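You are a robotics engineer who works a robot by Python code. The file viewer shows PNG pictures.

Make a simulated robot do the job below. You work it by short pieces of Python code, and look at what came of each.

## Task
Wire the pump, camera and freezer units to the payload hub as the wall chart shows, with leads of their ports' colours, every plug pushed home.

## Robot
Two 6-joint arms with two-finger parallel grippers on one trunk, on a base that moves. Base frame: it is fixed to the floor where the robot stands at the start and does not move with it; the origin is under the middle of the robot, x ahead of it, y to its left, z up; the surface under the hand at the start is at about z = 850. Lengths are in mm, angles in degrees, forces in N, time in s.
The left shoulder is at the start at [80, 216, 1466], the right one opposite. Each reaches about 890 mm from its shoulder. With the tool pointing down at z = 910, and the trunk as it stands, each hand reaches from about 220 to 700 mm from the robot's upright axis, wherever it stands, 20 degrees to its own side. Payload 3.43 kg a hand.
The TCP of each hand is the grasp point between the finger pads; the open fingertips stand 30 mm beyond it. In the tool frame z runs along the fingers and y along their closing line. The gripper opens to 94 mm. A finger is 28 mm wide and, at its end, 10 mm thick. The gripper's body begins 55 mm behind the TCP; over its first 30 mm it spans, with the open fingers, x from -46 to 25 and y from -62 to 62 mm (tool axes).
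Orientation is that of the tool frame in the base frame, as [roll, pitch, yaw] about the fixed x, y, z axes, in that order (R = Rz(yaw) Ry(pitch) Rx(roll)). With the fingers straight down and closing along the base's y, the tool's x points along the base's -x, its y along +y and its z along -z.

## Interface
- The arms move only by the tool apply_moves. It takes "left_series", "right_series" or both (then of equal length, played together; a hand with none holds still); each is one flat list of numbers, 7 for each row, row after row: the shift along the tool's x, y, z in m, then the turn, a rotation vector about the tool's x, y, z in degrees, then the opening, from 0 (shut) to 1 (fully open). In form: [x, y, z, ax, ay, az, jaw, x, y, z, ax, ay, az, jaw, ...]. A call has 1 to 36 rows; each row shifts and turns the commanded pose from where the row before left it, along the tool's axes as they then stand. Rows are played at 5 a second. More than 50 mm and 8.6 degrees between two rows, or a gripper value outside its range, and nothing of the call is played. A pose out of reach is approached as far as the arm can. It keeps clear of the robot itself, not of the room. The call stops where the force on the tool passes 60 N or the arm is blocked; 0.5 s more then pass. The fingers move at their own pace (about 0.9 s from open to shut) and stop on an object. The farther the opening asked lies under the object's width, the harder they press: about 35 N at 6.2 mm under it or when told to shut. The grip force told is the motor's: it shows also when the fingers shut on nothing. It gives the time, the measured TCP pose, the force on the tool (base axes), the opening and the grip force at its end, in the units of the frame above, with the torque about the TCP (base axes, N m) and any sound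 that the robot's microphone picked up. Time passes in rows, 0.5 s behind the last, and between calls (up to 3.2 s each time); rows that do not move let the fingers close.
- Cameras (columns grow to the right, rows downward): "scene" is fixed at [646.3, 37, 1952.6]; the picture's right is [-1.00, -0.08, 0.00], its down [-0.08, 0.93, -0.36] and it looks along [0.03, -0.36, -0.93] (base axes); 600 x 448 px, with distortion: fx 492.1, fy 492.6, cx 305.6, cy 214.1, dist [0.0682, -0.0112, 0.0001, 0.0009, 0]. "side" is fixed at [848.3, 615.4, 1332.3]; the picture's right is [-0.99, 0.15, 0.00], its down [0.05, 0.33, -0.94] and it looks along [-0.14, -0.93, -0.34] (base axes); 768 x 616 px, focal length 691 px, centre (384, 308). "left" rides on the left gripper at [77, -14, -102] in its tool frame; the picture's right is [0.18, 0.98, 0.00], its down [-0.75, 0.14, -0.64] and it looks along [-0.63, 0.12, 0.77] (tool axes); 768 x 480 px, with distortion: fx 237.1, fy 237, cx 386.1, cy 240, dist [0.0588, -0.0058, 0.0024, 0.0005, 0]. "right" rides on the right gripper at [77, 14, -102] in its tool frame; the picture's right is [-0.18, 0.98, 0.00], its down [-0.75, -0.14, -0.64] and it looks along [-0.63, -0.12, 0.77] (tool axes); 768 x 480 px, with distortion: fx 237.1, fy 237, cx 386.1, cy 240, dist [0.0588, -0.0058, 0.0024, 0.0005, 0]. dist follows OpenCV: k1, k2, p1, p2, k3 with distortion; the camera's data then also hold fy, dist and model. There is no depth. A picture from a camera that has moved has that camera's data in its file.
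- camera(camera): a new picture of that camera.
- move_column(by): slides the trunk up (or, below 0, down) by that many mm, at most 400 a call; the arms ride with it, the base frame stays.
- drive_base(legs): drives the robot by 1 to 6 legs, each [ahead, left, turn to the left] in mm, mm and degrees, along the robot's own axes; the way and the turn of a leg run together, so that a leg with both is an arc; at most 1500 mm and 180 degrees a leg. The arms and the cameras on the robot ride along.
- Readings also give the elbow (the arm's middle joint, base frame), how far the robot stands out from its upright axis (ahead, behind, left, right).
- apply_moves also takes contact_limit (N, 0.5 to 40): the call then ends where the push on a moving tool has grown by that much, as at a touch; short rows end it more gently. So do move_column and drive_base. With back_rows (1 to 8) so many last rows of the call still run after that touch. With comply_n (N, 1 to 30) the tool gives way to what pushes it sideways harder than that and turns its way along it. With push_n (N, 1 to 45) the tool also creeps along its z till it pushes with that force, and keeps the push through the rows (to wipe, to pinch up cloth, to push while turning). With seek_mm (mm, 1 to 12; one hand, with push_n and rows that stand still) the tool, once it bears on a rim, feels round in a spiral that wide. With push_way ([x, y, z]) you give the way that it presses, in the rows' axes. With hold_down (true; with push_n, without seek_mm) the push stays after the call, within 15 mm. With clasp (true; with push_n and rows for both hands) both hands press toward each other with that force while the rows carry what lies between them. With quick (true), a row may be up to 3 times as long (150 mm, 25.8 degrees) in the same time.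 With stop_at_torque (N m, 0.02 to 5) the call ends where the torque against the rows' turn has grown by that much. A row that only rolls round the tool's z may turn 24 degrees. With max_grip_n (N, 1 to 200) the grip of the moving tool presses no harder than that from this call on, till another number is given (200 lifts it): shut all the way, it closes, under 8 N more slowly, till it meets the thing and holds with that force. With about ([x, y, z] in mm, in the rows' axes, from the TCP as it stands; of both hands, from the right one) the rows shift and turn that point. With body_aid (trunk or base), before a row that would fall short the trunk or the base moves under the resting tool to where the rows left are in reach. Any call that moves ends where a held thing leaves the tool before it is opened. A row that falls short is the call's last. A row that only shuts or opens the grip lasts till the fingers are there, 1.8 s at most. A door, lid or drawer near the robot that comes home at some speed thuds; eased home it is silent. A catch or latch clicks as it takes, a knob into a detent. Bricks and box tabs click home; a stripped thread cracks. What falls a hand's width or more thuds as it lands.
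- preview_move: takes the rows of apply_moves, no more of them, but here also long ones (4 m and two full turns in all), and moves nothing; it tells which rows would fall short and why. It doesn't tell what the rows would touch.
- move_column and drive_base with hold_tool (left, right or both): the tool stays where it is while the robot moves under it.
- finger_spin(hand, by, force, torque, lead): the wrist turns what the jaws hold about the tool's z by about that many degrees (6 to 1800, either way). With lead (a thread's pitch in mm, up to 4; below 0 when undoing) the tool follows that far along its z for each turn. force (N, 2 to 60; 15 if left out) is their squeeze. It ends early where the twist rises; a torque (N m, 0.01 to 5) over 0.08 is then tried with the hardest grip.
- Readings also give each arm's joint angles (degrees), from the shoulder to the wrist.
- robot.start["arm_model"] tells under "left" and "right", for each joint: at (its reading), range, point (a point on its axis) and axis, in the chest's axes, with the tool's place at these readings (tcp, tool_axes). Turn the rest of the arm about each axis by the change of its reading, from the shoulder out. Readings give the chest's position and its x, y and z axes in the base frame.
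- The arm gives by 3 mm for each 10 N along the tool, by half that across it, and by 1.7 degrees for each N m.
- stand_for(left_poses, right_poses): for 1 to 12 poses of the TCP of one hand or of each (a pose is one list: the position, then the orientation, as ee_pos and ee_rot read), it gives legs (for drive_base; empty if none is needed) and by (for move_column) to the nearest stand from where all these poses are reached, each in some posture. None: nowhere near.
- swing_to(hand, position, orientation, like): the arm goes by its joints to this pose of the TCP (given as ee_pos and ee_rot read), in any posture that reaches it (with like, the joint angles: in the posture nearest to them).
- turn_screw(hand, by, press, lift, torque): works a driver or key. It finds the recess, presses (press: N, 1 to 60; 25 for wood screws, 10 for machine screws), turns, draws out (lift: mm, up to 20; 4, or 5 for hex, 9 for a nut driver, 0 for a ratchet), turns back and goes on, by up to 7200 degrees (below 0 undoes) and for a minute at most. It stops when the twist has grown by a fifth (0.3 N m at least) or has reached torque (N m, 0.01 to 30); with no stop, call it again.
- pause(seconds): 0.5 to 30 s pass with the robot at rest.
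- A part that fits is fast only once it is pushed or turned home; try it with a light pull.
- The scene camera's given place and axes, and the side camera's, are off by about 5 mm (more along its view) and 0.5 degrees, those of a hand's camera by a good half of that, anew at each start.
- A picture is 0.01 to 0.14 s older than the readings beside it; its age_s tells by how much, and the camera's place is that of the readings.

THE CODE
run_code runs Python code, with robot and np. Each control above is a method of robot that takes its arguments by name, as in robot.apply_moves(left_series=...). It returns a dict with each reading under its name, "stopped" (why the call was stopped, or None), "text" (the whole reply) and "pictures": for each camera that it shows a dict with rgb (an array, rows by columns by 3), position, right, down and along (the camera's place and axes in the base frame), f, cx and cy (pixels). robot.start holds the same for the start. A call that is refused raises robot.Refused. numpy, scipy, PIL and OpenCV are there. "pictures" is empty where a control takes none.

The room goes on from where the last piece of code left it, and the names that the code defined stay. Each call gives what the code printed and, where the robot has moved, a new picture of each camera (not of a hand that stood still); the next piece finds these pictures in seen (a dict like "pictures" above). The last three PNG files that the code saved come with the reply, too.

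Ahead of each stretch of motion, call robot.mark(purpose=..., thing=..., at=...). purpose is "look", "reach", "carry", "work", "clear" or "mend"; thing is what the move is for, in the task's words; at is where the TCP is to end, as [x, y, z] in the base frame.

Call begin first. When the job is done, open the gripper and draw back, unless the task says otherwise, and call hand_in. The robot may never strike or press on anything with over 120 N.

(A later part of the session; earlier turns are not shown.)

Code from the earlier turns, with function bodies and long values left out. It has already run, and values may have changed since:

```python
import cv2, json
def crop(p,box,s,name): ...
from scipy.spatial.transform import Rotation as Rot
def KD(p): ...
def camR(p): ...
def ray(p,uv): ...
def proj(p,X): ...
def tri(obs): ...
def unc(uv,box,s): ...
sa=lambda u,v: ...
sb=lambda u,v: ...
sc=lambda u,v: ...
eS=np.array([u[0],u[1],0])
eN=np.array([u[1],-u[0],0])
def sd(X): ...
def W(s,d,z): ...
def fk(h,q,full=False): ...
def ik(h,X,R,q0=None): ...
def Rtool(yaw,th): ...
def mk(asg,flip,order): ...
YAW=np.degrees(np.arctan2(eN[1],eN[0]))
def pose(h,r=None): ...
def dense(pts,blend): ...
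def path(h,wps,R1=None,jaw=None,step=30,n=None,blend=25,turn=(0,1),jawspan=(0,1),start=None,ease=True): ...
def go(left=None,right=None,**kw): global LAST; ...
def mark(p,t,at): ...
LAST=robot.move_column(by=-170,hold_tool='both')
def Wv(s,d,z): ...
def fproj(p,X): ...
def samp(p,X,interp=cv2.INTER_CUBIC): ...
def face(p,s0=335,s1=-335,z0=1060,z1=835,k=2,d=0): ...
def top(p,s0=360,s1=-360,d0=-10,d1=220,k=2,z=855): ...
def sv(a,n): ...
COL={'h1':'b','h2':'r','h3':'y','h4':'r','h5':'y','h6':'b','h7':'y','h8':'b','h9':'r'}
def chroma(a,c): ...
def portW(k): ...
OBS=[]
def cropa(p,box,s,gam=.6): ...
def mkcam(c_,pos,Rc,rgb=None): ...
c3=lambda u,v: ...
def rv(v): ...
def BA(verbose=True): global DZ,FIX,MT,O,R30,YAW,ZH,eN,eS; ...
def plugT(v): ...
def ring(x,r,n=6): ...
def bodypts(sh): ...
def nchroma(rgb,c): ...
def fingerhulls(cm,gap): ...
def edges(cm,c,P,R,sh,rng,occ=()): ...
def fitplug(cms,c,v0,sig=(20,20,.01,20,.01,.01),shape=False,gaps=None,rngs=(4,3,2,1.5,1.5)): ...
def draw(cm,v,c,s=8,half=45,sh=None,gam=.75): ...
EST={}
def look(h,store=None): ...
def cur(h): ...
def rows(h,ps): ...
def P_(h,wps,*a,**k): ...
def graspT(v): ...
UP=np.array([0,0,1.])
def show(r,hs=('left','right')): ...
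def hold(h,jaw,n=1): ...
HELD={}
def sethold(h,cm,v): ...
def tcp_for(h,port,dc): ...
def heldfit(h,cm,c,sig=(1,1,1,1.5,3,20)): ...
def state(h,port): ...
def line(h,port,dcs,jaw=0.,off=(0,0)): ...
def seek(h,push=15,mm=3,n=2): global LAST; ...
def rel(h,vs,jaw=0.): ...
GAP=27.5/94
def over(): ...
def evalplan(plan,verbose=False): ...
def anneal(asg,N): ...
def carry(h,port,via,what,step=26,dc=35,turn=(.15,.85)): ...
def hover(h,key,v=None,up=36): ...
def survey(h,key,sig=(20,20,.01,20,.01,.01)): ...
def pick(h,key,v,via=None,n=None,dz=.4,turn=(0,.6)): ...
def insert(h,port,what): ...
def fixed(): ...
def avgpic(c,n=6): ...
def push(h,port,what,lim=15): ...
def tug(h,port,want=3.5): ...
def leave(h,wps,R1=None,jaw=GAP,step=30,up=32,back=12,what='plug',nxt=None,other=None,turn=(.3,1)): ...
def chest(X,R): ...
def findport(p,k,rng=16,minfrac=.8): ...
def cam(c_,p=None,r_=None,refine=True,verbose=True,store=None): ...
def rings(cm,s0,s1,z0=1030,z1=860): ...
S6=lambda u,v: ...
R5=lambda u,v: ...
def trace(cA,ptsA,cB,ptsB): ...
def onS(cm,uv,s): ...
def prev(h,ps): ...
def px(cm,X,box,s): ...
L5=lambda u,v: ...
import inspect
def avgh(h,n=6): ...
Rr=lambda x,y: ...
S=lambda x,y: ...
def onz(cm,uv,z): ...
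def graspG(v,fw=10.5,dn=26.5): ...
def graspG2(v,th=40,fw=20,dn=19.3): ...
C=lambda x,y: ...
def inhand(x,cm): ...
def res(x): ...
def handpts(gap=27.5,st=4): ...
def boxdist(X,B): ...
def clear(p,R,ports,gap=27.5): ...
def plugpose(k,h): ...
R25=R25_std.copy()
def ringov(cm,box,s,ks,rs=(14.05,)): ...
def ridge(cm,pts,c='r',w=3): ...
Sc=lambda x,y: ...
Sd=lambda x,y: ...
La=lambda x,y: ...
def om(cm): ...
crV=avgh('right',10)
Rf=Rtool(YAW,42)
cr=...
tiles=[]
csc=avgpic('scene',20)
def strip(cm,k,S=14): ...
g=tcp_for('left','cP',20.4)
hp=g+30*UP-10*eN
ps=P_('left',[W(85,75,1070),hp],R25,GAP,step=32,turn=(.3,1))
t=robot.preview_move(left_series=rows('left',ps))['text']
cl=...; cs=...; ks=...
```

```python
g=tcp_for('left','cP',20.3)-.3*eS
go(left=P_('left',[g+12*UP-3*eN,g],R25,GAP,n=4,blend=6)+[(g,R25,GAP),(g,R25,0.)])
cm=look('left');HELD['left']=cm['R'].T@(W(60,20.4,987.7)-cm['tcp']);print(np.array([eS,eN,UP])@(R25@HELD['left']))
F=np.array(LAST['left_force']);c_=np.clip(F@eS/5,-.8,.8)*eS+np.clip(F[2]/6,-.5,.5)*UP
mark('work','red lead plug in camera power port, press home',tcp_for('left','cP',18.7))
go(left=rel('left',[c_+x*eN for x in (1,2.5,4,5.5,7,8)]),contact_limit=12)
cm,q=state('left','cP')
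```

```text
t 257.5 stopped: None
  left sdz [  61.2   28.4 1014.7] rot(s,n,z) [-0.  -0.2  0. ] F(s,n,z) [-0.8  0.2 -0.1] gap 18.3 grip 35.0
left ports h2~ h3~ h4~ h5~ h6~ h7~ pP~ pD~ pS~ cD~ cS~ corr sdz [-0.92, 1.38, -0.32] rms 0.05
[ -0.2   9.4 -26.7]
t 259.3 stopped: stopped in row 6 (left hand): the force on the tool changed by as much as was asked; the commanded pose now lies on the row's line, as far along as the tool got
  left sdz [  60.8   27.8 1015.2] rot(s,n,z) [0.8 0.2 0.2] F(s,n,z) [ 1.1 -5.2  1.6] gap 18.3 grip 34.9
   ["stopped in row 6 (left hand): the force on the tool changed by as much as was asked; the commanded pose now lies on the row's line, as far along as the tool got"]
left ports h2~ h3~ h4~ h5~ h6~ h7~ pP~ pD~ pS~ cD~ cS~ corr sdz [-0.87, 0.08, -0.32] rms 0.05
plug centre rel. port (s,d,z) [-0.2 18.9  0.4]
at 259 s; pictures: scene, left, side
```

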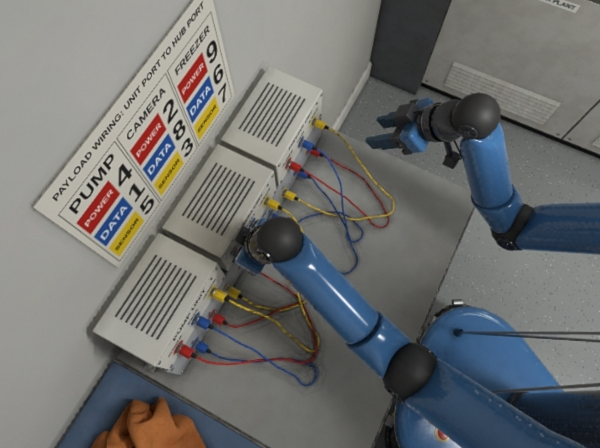

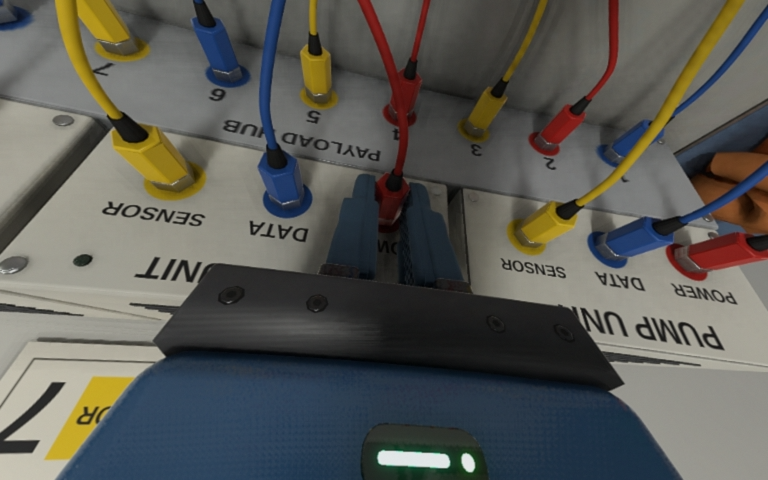

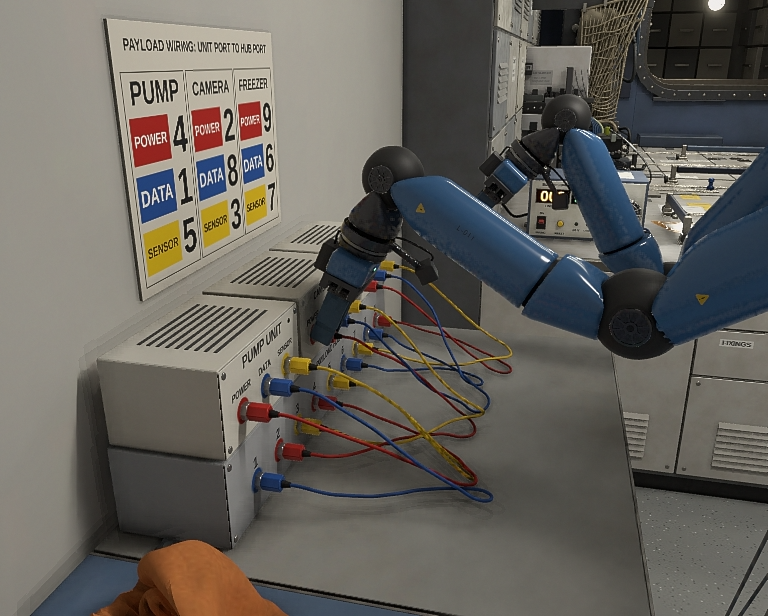

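```python
ok=tug('left','cP',want=2.5)
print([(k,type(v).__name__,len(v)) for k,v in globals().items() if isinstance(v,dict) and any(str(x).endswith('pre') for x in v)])
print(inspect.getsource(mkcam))
for k,v_ in globals().copy().items():
    if isinstance(v_,dict) and any(str(x).endswith('pre') for x in v_): print(k,list(v_))
```

```text
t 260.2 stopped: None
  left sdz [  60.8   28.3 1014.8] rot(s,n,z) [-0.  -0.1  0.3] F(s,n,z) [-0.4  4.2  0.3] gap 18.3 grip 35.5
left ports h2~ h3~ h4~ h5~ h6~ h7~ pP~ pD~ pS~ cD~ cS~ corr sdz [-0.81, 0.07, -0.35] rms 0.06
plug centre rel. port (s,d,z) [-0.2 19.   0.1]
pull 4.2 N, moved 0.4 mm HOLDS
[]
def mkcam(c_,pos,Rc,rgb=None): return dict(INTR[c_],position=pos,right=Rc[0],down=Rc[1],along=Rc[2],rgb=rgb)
at 260 s; pictures: scene, side
```

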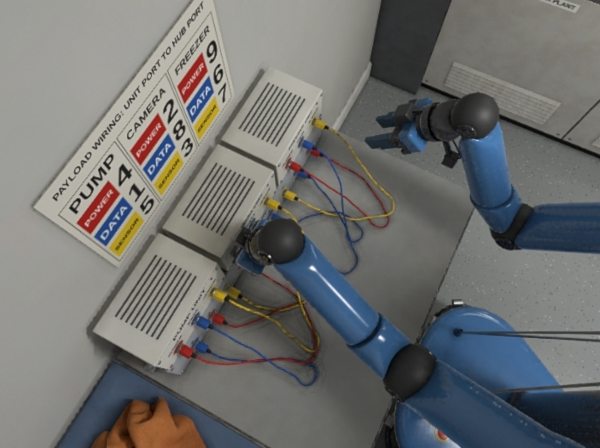

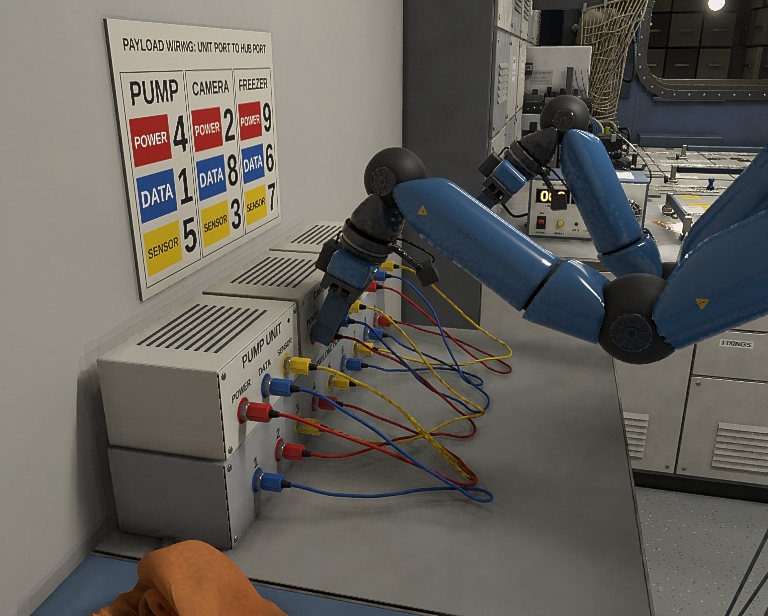

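```python
found=[]
def scan(name,o,dep=0):
    if isinstance(o,dict):
        if 'rgb' in o and 'position' in o and o.get('rgb') is not None: found.append((name,o))
        elif dep<2:
            for k,x in list(o.items())[:200]: scan(name+'.'+str(k),x,dep+1)
    elif isinstance(o,(list,tuple)) and dep<2:
        for i,x in enumerate(o[:200]): scan(name+'[%d]'%i,x,dep+1)
for k,o in list(globals().items()):
    if not k.startswith('_') and k!='found': scan(k,o)
print([(n,o['rgb'].shape[:2],sd(np.array(o['position'])).round(0).tolist()) for n,o in found])
cs=avgpic('side',40)
def prof(cm,k,a0=-5,a1=5):
    q=sd(portW(k));o=sd(cm['position']);w=np.array([o[0]-q[0],o[2]-q[2]]);w/=np.linalg.norm(w);u=np.array([-w[1],w[0]])
    dd=np.arange(-8,48,.1);d_,t_=np.meshgrid(dd,np.arange(a0,a1,.5));return dd,samp(cm,Wv(q[0]+t_*u[0],d_,q[2]+t_*u[1])).astype(float).mean(0)
ks=['h6','h7','h8','h9','fD','fP']
sv(np.vstack([np.hstack([strip(cs,k,9) for k in ks[i:i+3]]) for i in (0,3)]),'b.png')
```

```text
[('seen.scene', (448, 600), [255.0, 258.0, 1953.0]), ('seen.right', (480, 768), [-254.0, 294.0, 1117.0]), ('seen.left', (480, 768), [44.0, 140.0, 1073.0]), ('seen.side', (616, 768), [866.0, 296.0, 1332.0]), ('P0.scene', (448, 600), [255.0, 258.0, 1953.0]), ('P0.right', (480, 768), [-189.0, 402.0, 1101.0]), ('P0.left', (480, 768), [178.0, 437.0, 1099.0]), ('P0.side', (616, 768), [866.0, 296.0, 1332.0]), ('OBS[0][2]', (448, 600), [255.0, 258.0, 1953.0]), ('OBS[1][2]', (480, 768), [-189.0, 402.0, 1101.0]), ('OBS[2][2]', (480, 768), [178.0, 437.0, 1099.0]), ('OBS[3][2]', (616, 768), [866.0, 296.0, 1332.0]), ('OBS[4][2]', (480, 768), [-330.0, 419.0, 1101.0]), ('OBS[5][2]', (480, 768), [22.0, 309.0, 1099.0]), ('OBS[6][2]', (480, 768), [-272.0, 245.0, 1014.0]), ('OBS[7][2]', (480, 768), [131.0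, 281.0, 1033.0]), ('OBS[8][2]', (480, 768), [-266.0, 197.0, 960.0]), ('OBS[9][2]', (480, 768), [-117.0, 158.0, 974.0]), ('OBS[10][2]', (480, 768), [-233.0, 206.0, 976.0]), ('OBS[11][2]', (480, 768), [-247.0, 156.0, 975.0]), ('OBS[12][2]', (480, 768), [-306.0, 199.0, 974.0]), ('OBS[13][2]', (480, 768), [-266.0, 158.0, 1073.0]), ('OBS[14][2]', (480, 768), [-79.0, 288.0, 978.0]), ('OBS[15][2]', (480, 768), [-182.0, 158.0, 972.0]), ('OBS[16][2]', (480, 768), [-171.0, 190.0, 965.0]), ('OBS[17][2]', (480, 768), [-149.0, 156.0, 1074.0]), ('OBS[18][2]', (480, 768), [73.0, 211.0, 975.0]), ('OBS[19][2]', (480, 768), [-50.0, 157.0, 974.0]), ('OBS[20][2]', (480, 768), [109.0, 211.0, 978.0]), ('OBS[21][2]', (480, 768), [-208.0, 158.0, 1072.0]), ('OBS[22][2]', (480, 768), [144.0, 216.0, 1004.0]), ('OBS[23][2]', (480, 768), [50.0, 157.0, 975.0]), ('OBS[24][2]', (480, 768), [200.0, 207.0, 978.0]), ('OBS[25][2]', (480, 768), [116.0, 157.0, 976.0]), ('OBS[26][2]', (480, 768), [-36.0, 280.0, 976.0]), ('OBS[27][2]', (480, 768), [181.0, 160.0, 973.0]), ('CL', (480, 768), [131.0, 272.0, 1031.0]), ('CR', (480, 768), [-270.0, 245.0, 1012.0]), ('CL1', (480, 768), [23.0, 302.0, 1094.0]), ('CL0', (480, 768), [181.0, 429.0, 1094.0]), ('CR1', (480, 768), [-326.0, 421.0, 1099.0]), ('CS', (616, 768), [870.0, 300.0, 1333.0]), ('CT', (448, 600), [258.0, 262.0, 1958.0]), ('cms[0]', (448, 600), [258.0, 262.0, 1958.0]), ('cms[1]', (480, 768), [-270.0, 245.0, 1012.0]), ('cms[2]', (480, 768), [23.0, 302.0, 1094.0]), ('cm', (480, 768), [45.0, 131.0, 1072.0]), ('ct', (448, 600), [258.0, 262.0, 1958.0]), ('cs', (616, 768), [870.0, 300.0, 1333.0]), ('cr', (480, 768), [-253.0, 294.0, 1115.0]), ('cl', (480, 768), [45.0, 144.0, 1101.0]), ('csc', (448, 600), [258.0, 262.0, 1958.0]), ('crOpen', (480, 768), [14.0, 46.0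, 998.0]), ('cr0', (480, 768), [17.0, 183.0, 1047.0]), ('cmA2', (480, 768), [289.0, 171.0, 971.0]), ('crV', (480, 768), [-253.0, 240.0, 1088.0]), ('cams[0]', (480, 768), [-253.0, 294.0, 1115.0]), ('cams[1]', (480, 768), [-253.0, 240.0, 1088.0]), ('cams[2]', (616, 768), [870.0, 300.0, 1333.0]), ('cams[3]', (448, 600), [258.0, 262.0, 1958.0])]
at 260 s; pictures: b.png
```

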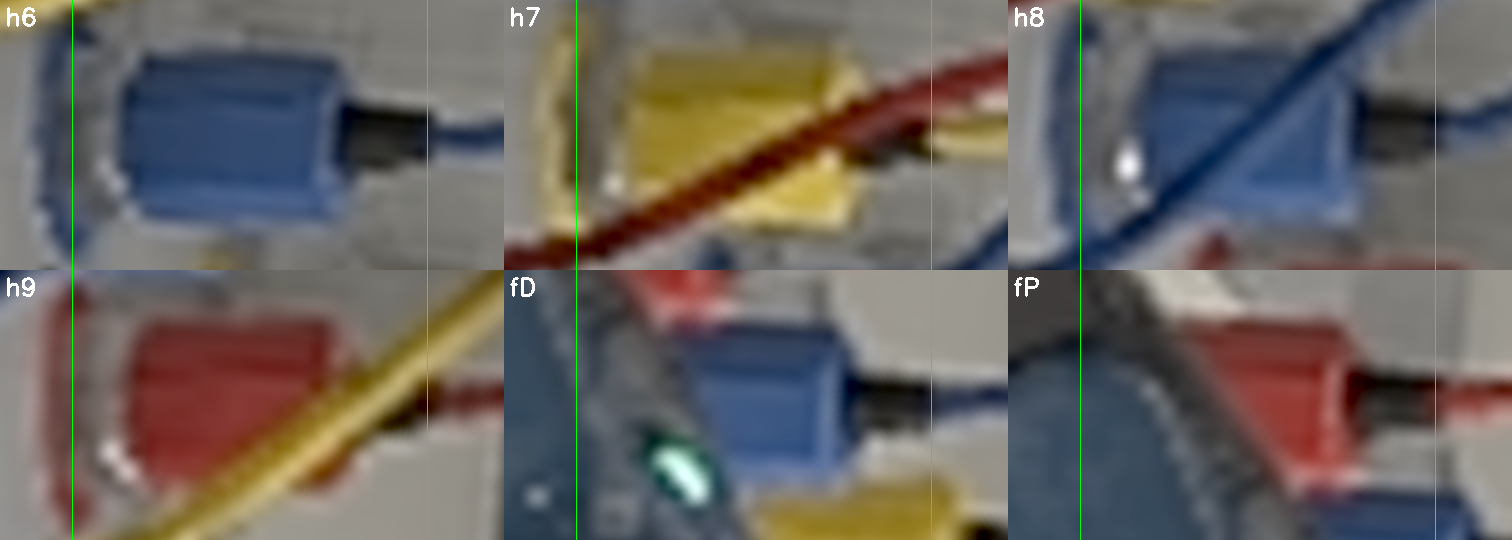

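```python
print([type(x).__name__ for x in OBS[17]],[ (o[0]) for o in OBS][14:23])
o=OBS[17];print([x if isinstance(x,(str,float,int)) else type(x) for x in o])
import io,contextlib
def camof(o):
    r_=[x for x in o if isinstance(x,dict) and 'right_ee_pos' in x]
    if r_: return cam(o[0],o[2],r_[0],verbose=False)
    pp,R=o[1];r_={o[0]+'_ee_pos':pp,o[0]+'_ee_rot':Rot.from_matrix(R).as_euler('xyz',degrees=True)};return cam(o[0],o[2],r_,verbose=False)
T=[]
for i in (16,17,19,21):
    try: c_=camof(OBS[i])
    except Exception as e: print(i,e,OBS[i][1]);break
    row=[]
    for k in ('h7','h8','h9'):
        q=sd(portW(k));fs=[fitplug([c_],COL[k],[q[0],19,q[2],0,0,r0],sig=(.2,5,.2,.3,.3,20),rngs=(2.5,2,1.5)) for r0 in (0,20,40)];fs=[f for f in fs if f]
        if fs: b=min(fs,key=lambda f:f[1]);print(i,k,'%.1f'%b[0][1],'rms %.2f'%b[1],b[2])
        row.append(strip(c_,k,9))
    T.append(np.hstack(row))
if T: sv(np.vstack(T),'a.png')
```

```text
['str', 'str', 'dict', 'dict', 'dict'] ['G2pre', 'h8pre', 'H1pre', 'fPpre', 'D2pre', 'h6pre', 'D1pre', 'fDpre', 'C2pre']
['fPpre', 'right', <class 'dict'>, <class 'dict'>, <class 'dict'>]
16 'H1pre_ee_pos' right
at 260 s; pictures: none, as the robot has not moved
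```

```python
print([list(x)[:6] for x in OBS[17][2:]])
def camof(o):
    r_=[x for x in o[2:] if o[1]+'_ee_pos' in x][0];return cam(o[1],o[2],r_,verbose=False)
T=[]
for i in (16,17,19,21,'now'):
    c_=crV if i=='now' else camof(OBS[i]);row=[]
    for k in ('h7','h8','h9'):
        q=sd(portW(k));fs=[fitplug([c_],COL[k],[q[0],19,q[2],0,0,r0],sig=(.2,5,.2,.3,.3,20),rngs=(2.5,2,1.5)) for r0 in (0,20,40)];fs=[f for f in fs if f]
        if fs: b=min(fs,key=lambda f:f[1]);print(i,k,'%.1f'%b[0][1],'rms %.2f'%b[1],b[2])
        row.append(strip(c_,k,9))
    T.append(np.hstack(row))
sv(np.vstack(T),'a.png')
```

```text
[['position', 'right', 'down', 'along', 'f', 'cx'], ['stopped', 'text', 'time', 'left_ee_pos', 'left_ee_rot', 'left_force'], ['h4', 'h5', 'h6', 'cD', 'cS']]
16 h7 20.8 rms 0.55 49
16 h8 20.3 rms 0.66 29
16 h9 20.2 rms 0.64 34
17 h7 19.7 rms 0.34 68
17 h8 18.9 rms 0.65 53
17 h9 18.8 rms 0.33 66
19 h7 19.1 rms 0.44 64
19 h8 18.9 rms 0.38 80
19 h9 18.7 rms 0.39 96
21 h7 19.2 rms 0.35 65
21 h8 20.0 rms 0.23 70
21 h9 19.0 rms 0.28 66
now h7 20.0 rms 0.49 39
now h8 20.6 rms 0.30 48
now h9 19.7 rms 0.35 44
at 260 s; pictures: a.png
```

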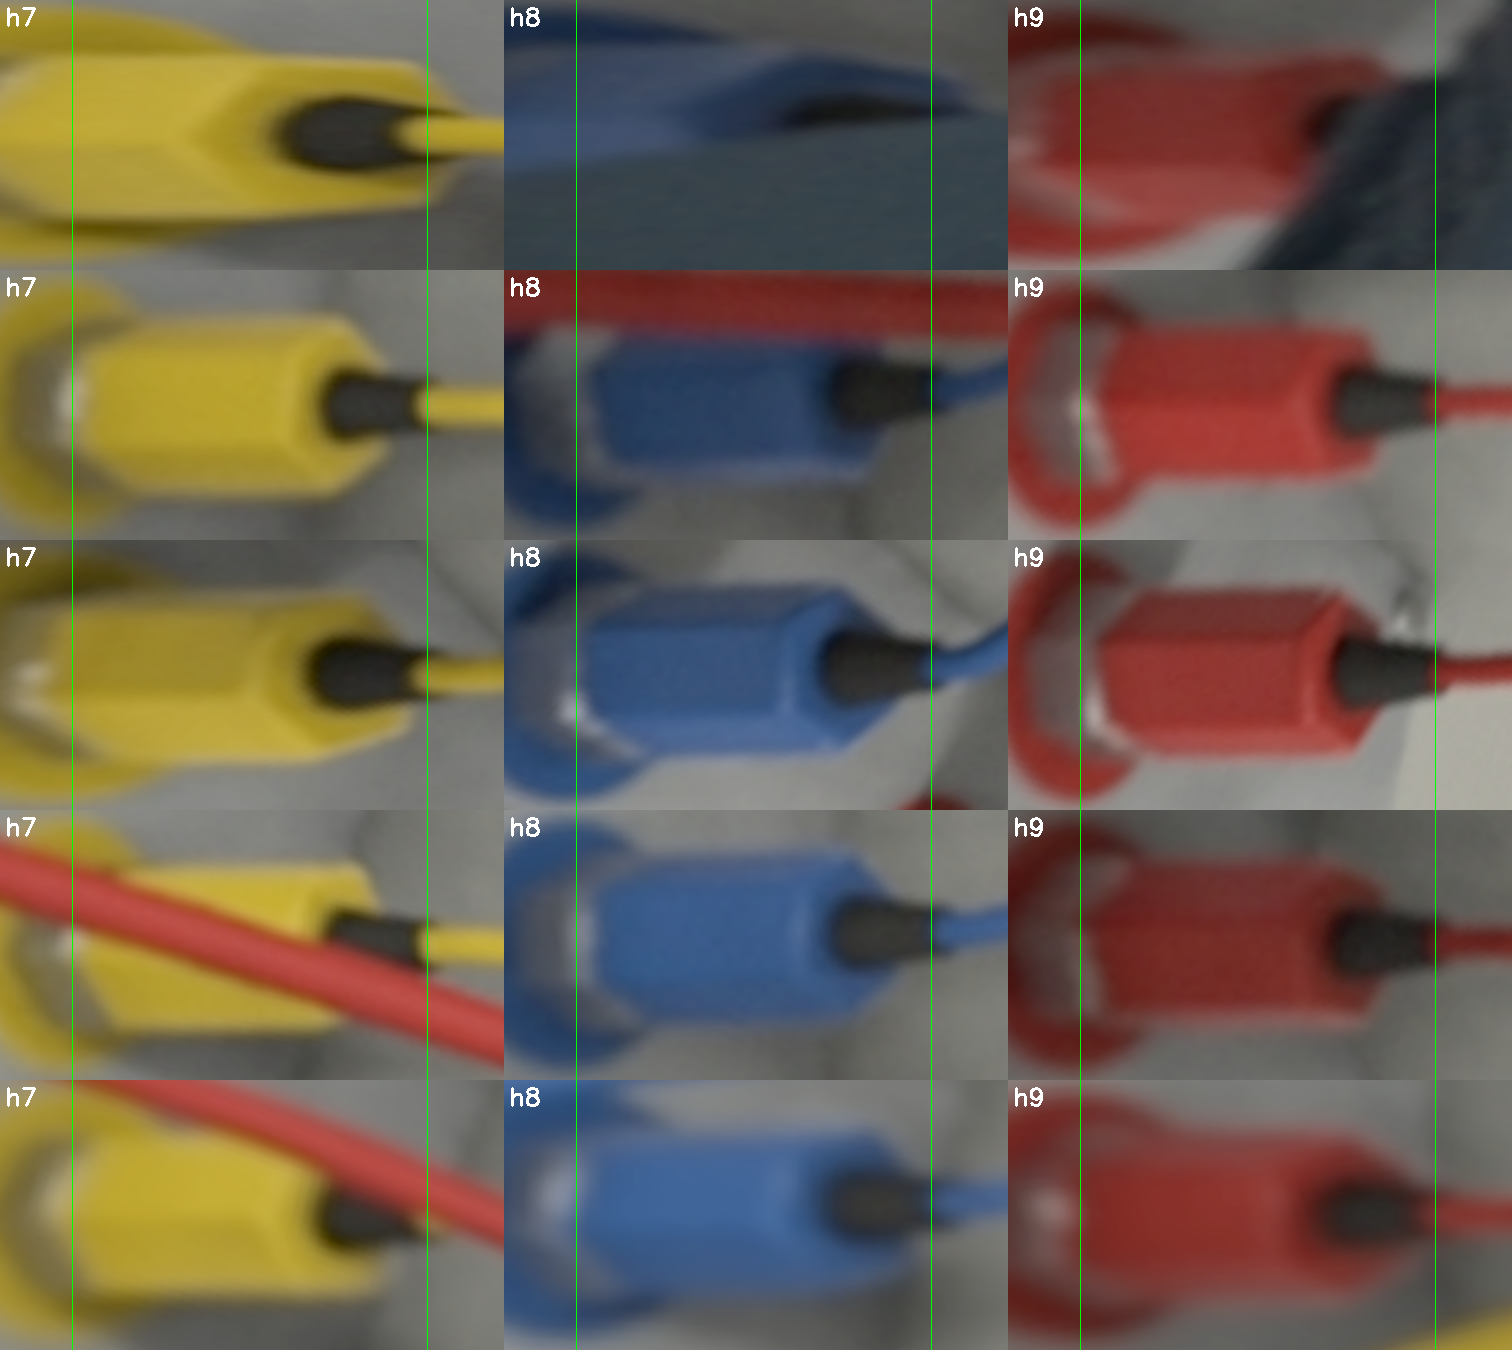

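```python
cr=avgh('right',10);csc=avgpic('scene',10)
sv(cropa(crV,(360,0,620,240),5,.7),'a.png');sv(cropa(csc,(280,110,410,260),8,.7),'b.png');sv(cropa(cs,(350,250,530,420),7,.7),'c.png')
for th in (30,35,40):
    Rq=Rtool(YAW,th);fc=Rq@np.array([-14,0,31.]);p=W(-195,30,889.7)-fc
    print(th,sd(p),clear(p,Rq,['fP','fD','h7','h9'],10),[clear(p+5*eS-12*eN+u*UP,Rq,['fP','fD'],10) for u in (30,60,90)][1:])
```

```text
right ports h3~ h4~ h5~ h6~ h7~ h9~ cD~ cS~ fP~ fD~ fS~ corr sdz [-0.3, 1.1, -0.45] rms 0.05
30 [-195.    57.6  909.5] {'fP': (np.float64(19.0), 1), 'fD': (np.float64(13.1), 1), 'h7': (np.float64(37.5), 2), 'h9': (np.float64(37.5), 3)} [{'fP': (np.float64(19.0), 2), 'fD': (np.float64(19.0), 3)}, {'fP': (np.float64(9.5), 2), 'fD': (np.float64(9.5), 3)}]
35 [-195.    59.2  907.1] {'fP': (np.float64(24.9), 1), 'fD': (np.float64(20.4), 1), 'h7': (np.float64(37.5), 2), 'h9': (np.float64(37.5), 3)} [{'fP': (np.float64(21.5), 2), 'fD': (np.float64(21.5), 3)}, {'fP': (np.float64(10.0), 2), 'fD': (np.float64(10.0), 3)}]
40 [-195.    60.7  904.4] {'fP': (np.float64(32.0), 1), 'fD': (np.float64(28.5), 1), 'h7': (np.float64(37.5), 2), 'h9': (np.float64(37.5), 3)} [{'fP': (np.float64(23.8), 2), 'fD': (np.float64(23.8), 3)}, {'fP': (np.float64(10.5), 2), 'fD': (np.float64(10.5), 3)}]
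at 260 s; pictures: a.png, b.png, c.png
```

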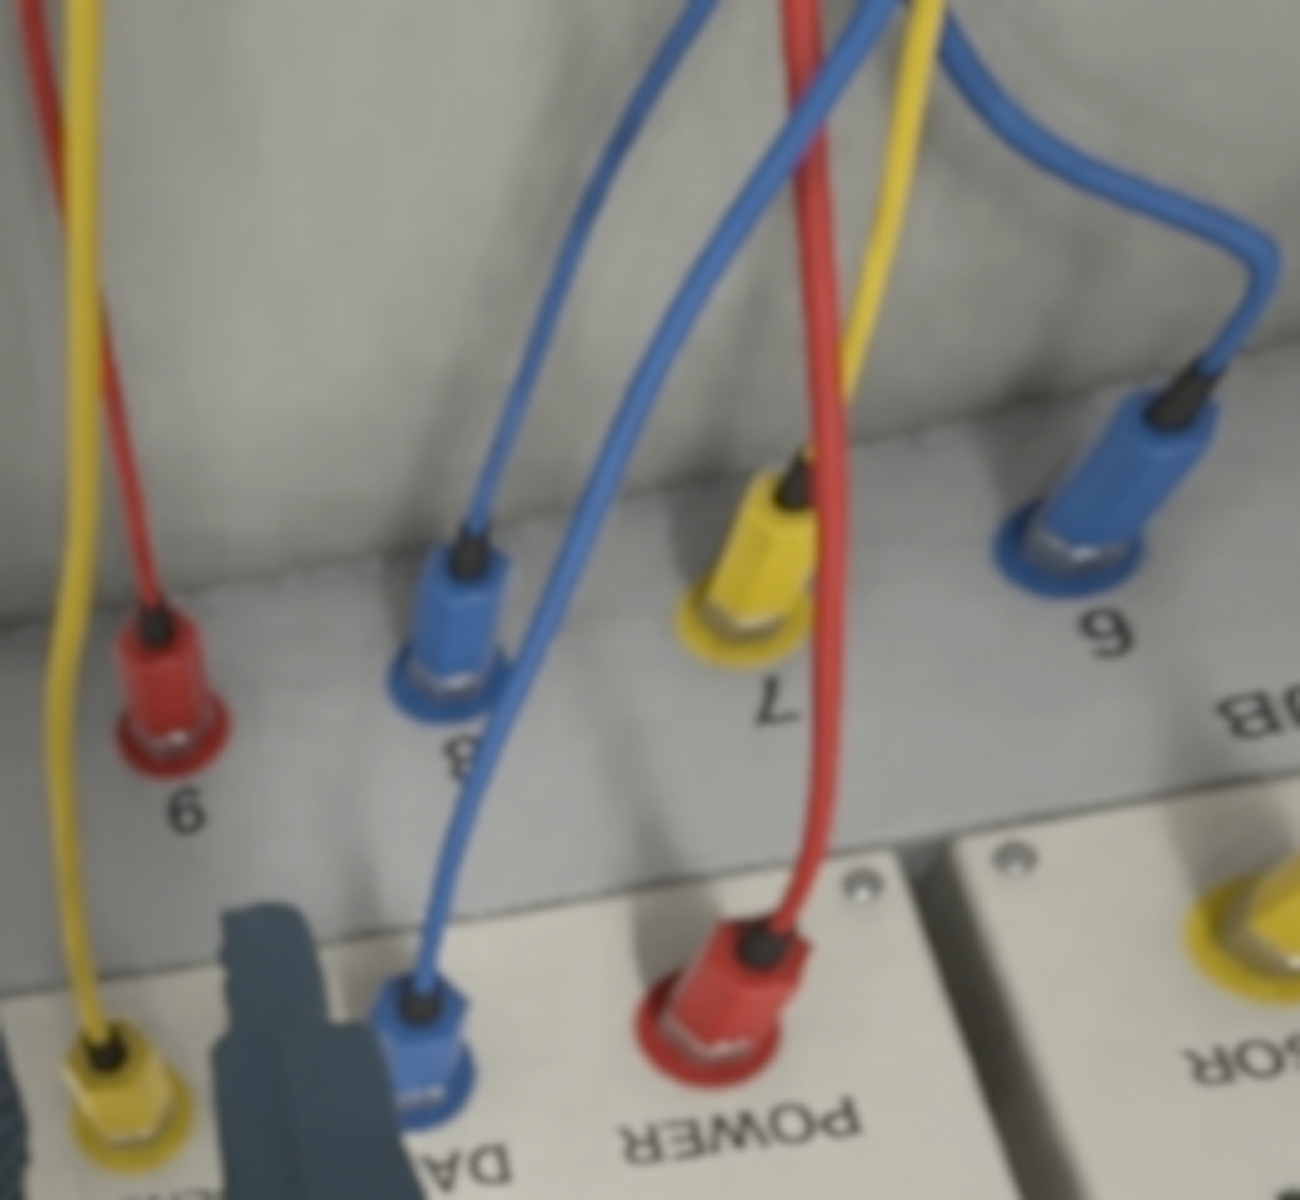

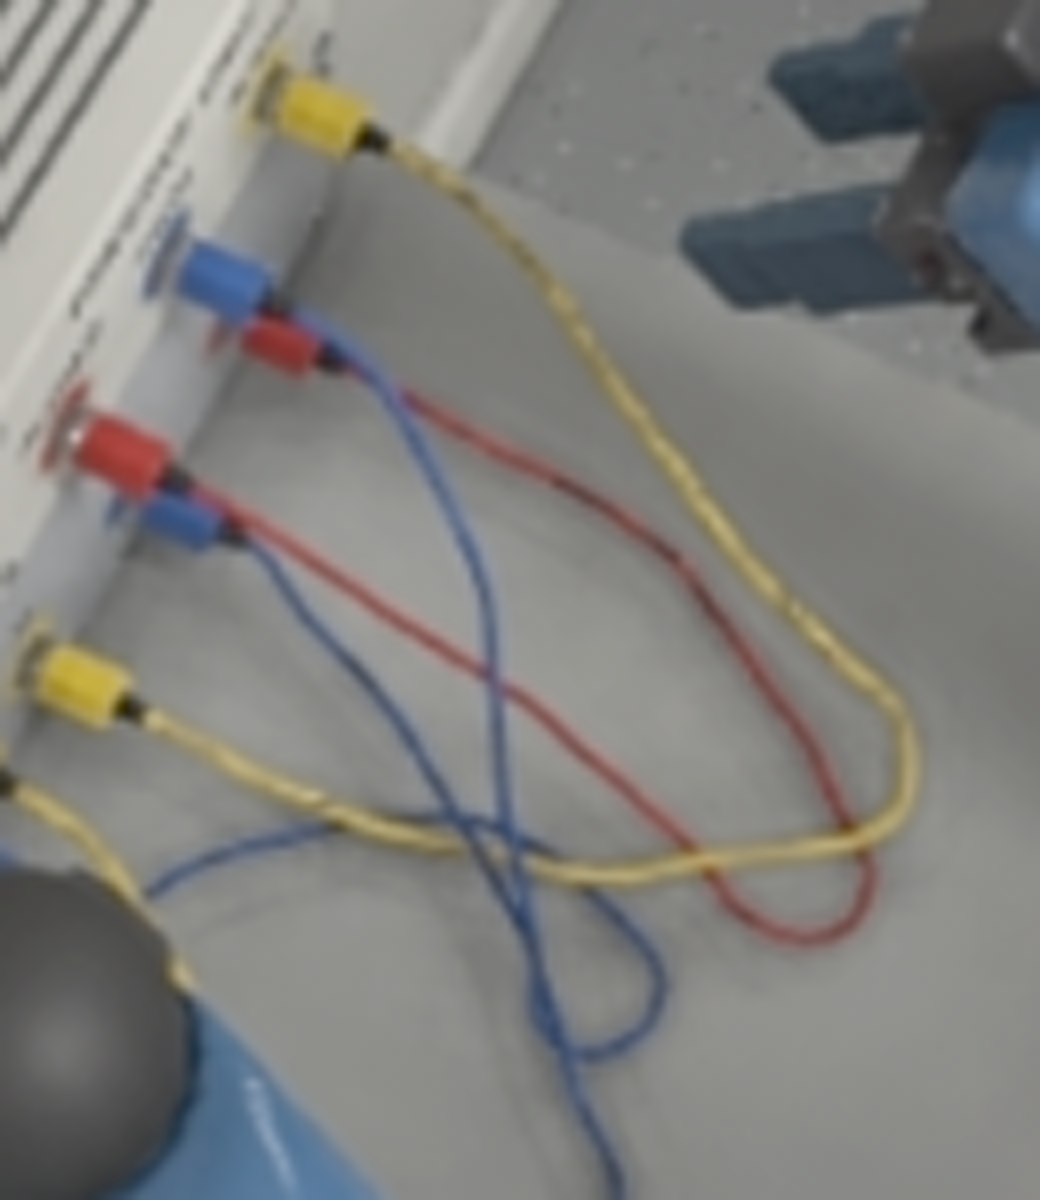

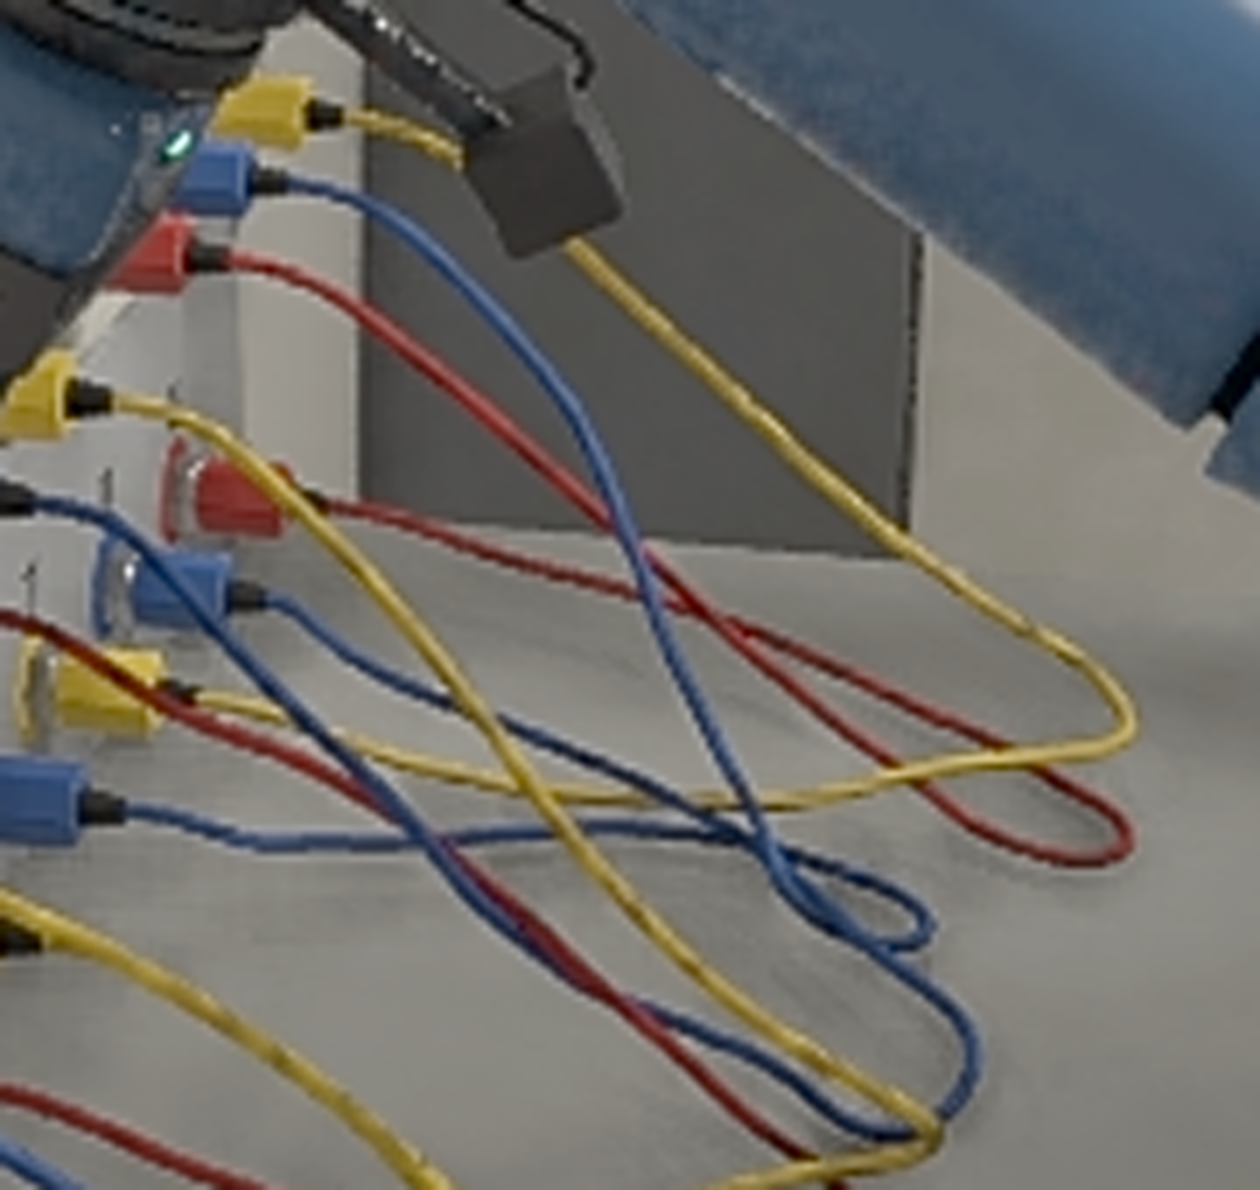

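```python
Sc=lambda x,y:(280+(x+.5)/8-.5,110+(y+.5)/8-.5);Rv=lambda x,y:(360+(x+.5)/5-.5,(y+.5)/5-.5);Sd=lambda x,y:(350+(x+.5)/7-.5,250+(y+.5)/7-.5)
print('D unit');_=trace(csc,[Sc(*p) for p in [(340,347),(400,400),(445,490),(485,590),(495,690),(503,790)]],cs,[Sd(*p) for p in [(290,183),(360,205),(430,255),(510,335),(580,420),(625,530),(670,650),(740,800)]])
print('H unit');_=trace(csc,[Sc(*p) for p in [(240,517),(330,575),(420,635),(520,695),(620,785),(700,860)]],cs,[Sd(*p) for p in [(230,258),(300,278),(380,328),(480,415),(610,525),(720,625),(830,720),(940,805)]])
print('G hub');_=trace(csc,[Sc(*p) for p in [(262,556),(285,588),(320,630),(390,715)]],crV,[Rv(*p) for p in [(475,530),(505,430),(540,330),(575,240),(630,130),(705,5)]])
```

```text
D unit
[-218.3   55.3  984.7] miss 0.1 at 24
[-216.7   75.2  973.5] miss 0.0 at 56
[-203.6   96.5  960.5] miss 0.0 at 83
[-188.   117.7  945.1] miss 0.0 at 113
[-168.7  131.5  928.4] miss 0.1 at 139
[-149.9  144.9  908.9] miss 0.1 at 166
H unit
[-159.2   54.6  984.9] miss 0.0 at 24
[-162.3   81.2  967.8] miss 0.2 at 64
[-167.7  107.6  943.8] miss 0.1 at 94
[-176.1  137.2  915.3] miss 0.2 at 124
[-175.8  172.1  886.7] miss 0.1 at 161
[-173.5  201.4  866.1] miss 0.0 at 192
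G hub
[-192.1   45.8  888.3] miss 0.1 at 13
[-188.4   55.5  882.7] miss 0.0 at 42
[-183.1   70.1  877.4] miss 0.0 at 85
[-169.9  100.4  872.9] miss 0.1 at 179
at 260 s; pictures: none, as the robot has not moved
```

```python
J=lambda mm:GAP*mm/27.6
Rq=Rtool(YAW,35);cr=look('right');endL=W(130,160,1095)
p,R=cur('left');mark('clear','red lead plug in camera power port',endL)
go(left=[(p+1.5*eN,R,GAP)]);p,R=cur('left')
psR=P_('right',[W(-192,76,1050),W(-189,72,1005),W(-189,71,965),W(-192,68,934)],Rq,J(10),step=26,turn=(0,.5),jawspan=(0,.4))
psR[-2]=(*psR[-2][:2],J(18));psR[-1]=(*psR[-1][:2],J(26))
psL=P_('left',[p+32*UP-12*eN,endL],Rf,GAP*1.6,n=9,turn=(.15,1),jawspan=(.5,1));psL+=[psL[-1]]*(len(psR)-len(psL))
for p_,R_,j in psR: print(sd(p_),clear(p_,R_,['fP','fD','fS'],j/GAP*27.6))
t=robot.preview_move(left_series=rows('left',psL),right_series=rows('right',psR))['text'];print(t)
if 'every row' in t:
    mark('mend','blue lead plug in hub 8, press home again',W(-195,58,907));go(left=psL,right=psR)
    cr=avgh('right');EST['right']=(LAST['time'],cr['tcp'],cr['R']);cs=avgpic('side',12)
    sv(np.hstack([draw(cr,[-195,20,889.7,0,0,30],'b',half=45,s=8),ringov(cr,(340,150,430,240),8,['h8'])]),'a.png');sv(cropa(cs,(320,230,540,420),6,.7),'b.png');print(sd(cr['tcp']))
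```

```text
right ports h3~ h4~ h5~ h6~ h7~ h8~ h9~ cD~ cS~ fP~ fD~ fS~ corr sdz [-0.31, 1.11, -0.42] rms 0.06
t 261.0 stopped: None
  left sdz [  60.7   27.2 1013.3] rot(s,n,z) [ 0.2 -0.3  0.1] F(s,n,z) [-0.2 -0.7 -0.7] gap 27.1 grip 0.1
[-261.   160.6 1090.7] {'fP': (np.float64(140.9), 4), 'fD': (np.float64(122.8), 4), 'fS': (np.float64(122.1), 5)}
[-251.2  148.5 1084.9] {'fP': (np.float64(126.4), 4), 'fD': (np.float64(109.6), 4), 'fS': (np.float64(109.4), 5)}
[-239.4  134.1 1077.9] {'fP': (np.float64(109.2), 4), 'fD': (np.float64(94.4), 4), 'fS': (np.float64(95.8), 5)}
[-226.1  117.8 1070.1] {'fP': (np.float64(90.2), 4), 'fD': (np.float64(77.9), 4), 'fS': (np.float64(84.7), 5)}
[-211.8  100.3 1061.7] {'fP': (np.float64(70.0), 4), 'fD': (np.float64(60.3), 5), 'fS': (np.float64(78.7), 5)}
[-197.8   83.1 1050.6] {'fP': (np.float64(46.6), 4), 'fD': (np.float64(41.8), 5), 'fS': (np.float64(75.0), 5)}
[-190.6   74.2 1029. ] {'fP': (np.float64(23.0), 4), 'fD': (np.float64(22.4), 5), 'fS': (np.float64(70.2), 5)}
[-189.4   72.3 1005.1] {'fP': (np.float64(10.1), 4), 'fD': (np.float64(11.1), 5), 'fS': (np.float64(65.0), 3)}
[-189.    71.4  982.7] {'fP': (np.float64(13.2), 2), 'fD': (np.float64(14.3), 3), 'fS': (np.float64(65.3), 3)}
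[-189.5   70.5  962.8] {'fP': (np.float64(23.1), 2), 'fD': (np.float64(23.4), 3), 'fS': (np.float64(65.6), 0)}
[-190.8   69.2  946.3] {'fP': (np.float64(30.3), 2), 'fD': (np.float64(30.1), 3), 'fS': (np.float64(57.4), 0)}
[-192.   68.  934.] {'fP': (np.float64(35.9), 2), 'fD': (np.float64(35.7), 3), 'fS': (np.float64(53.4), 0)}
every row is in reach
t 263.9 stopped: None
  left sdz [ 129.2  162.2 1094.2] rot(s,n,z) [-17.1   0.3  -0.3] F(s,n,z) [-0.1  0.4  0.1] gap 44.1 grip 0.0
  right sdz [-192.3   68.7  934.2] rot(s,n,z) [-9.9 -0.1 -0.1] F(s,n,z) [1.1 0.3 0. ] gap 25.9 grip 0.0
right ports h5~ h6~ h7~ h8~ h9~ cD~ cS~ corr sdz [0.76, 1.28, -0.56] rms 0.05
[-191.5   70.   933.6]
at 264 s; pictures: scene, right, left, side, a.png, b.png
```

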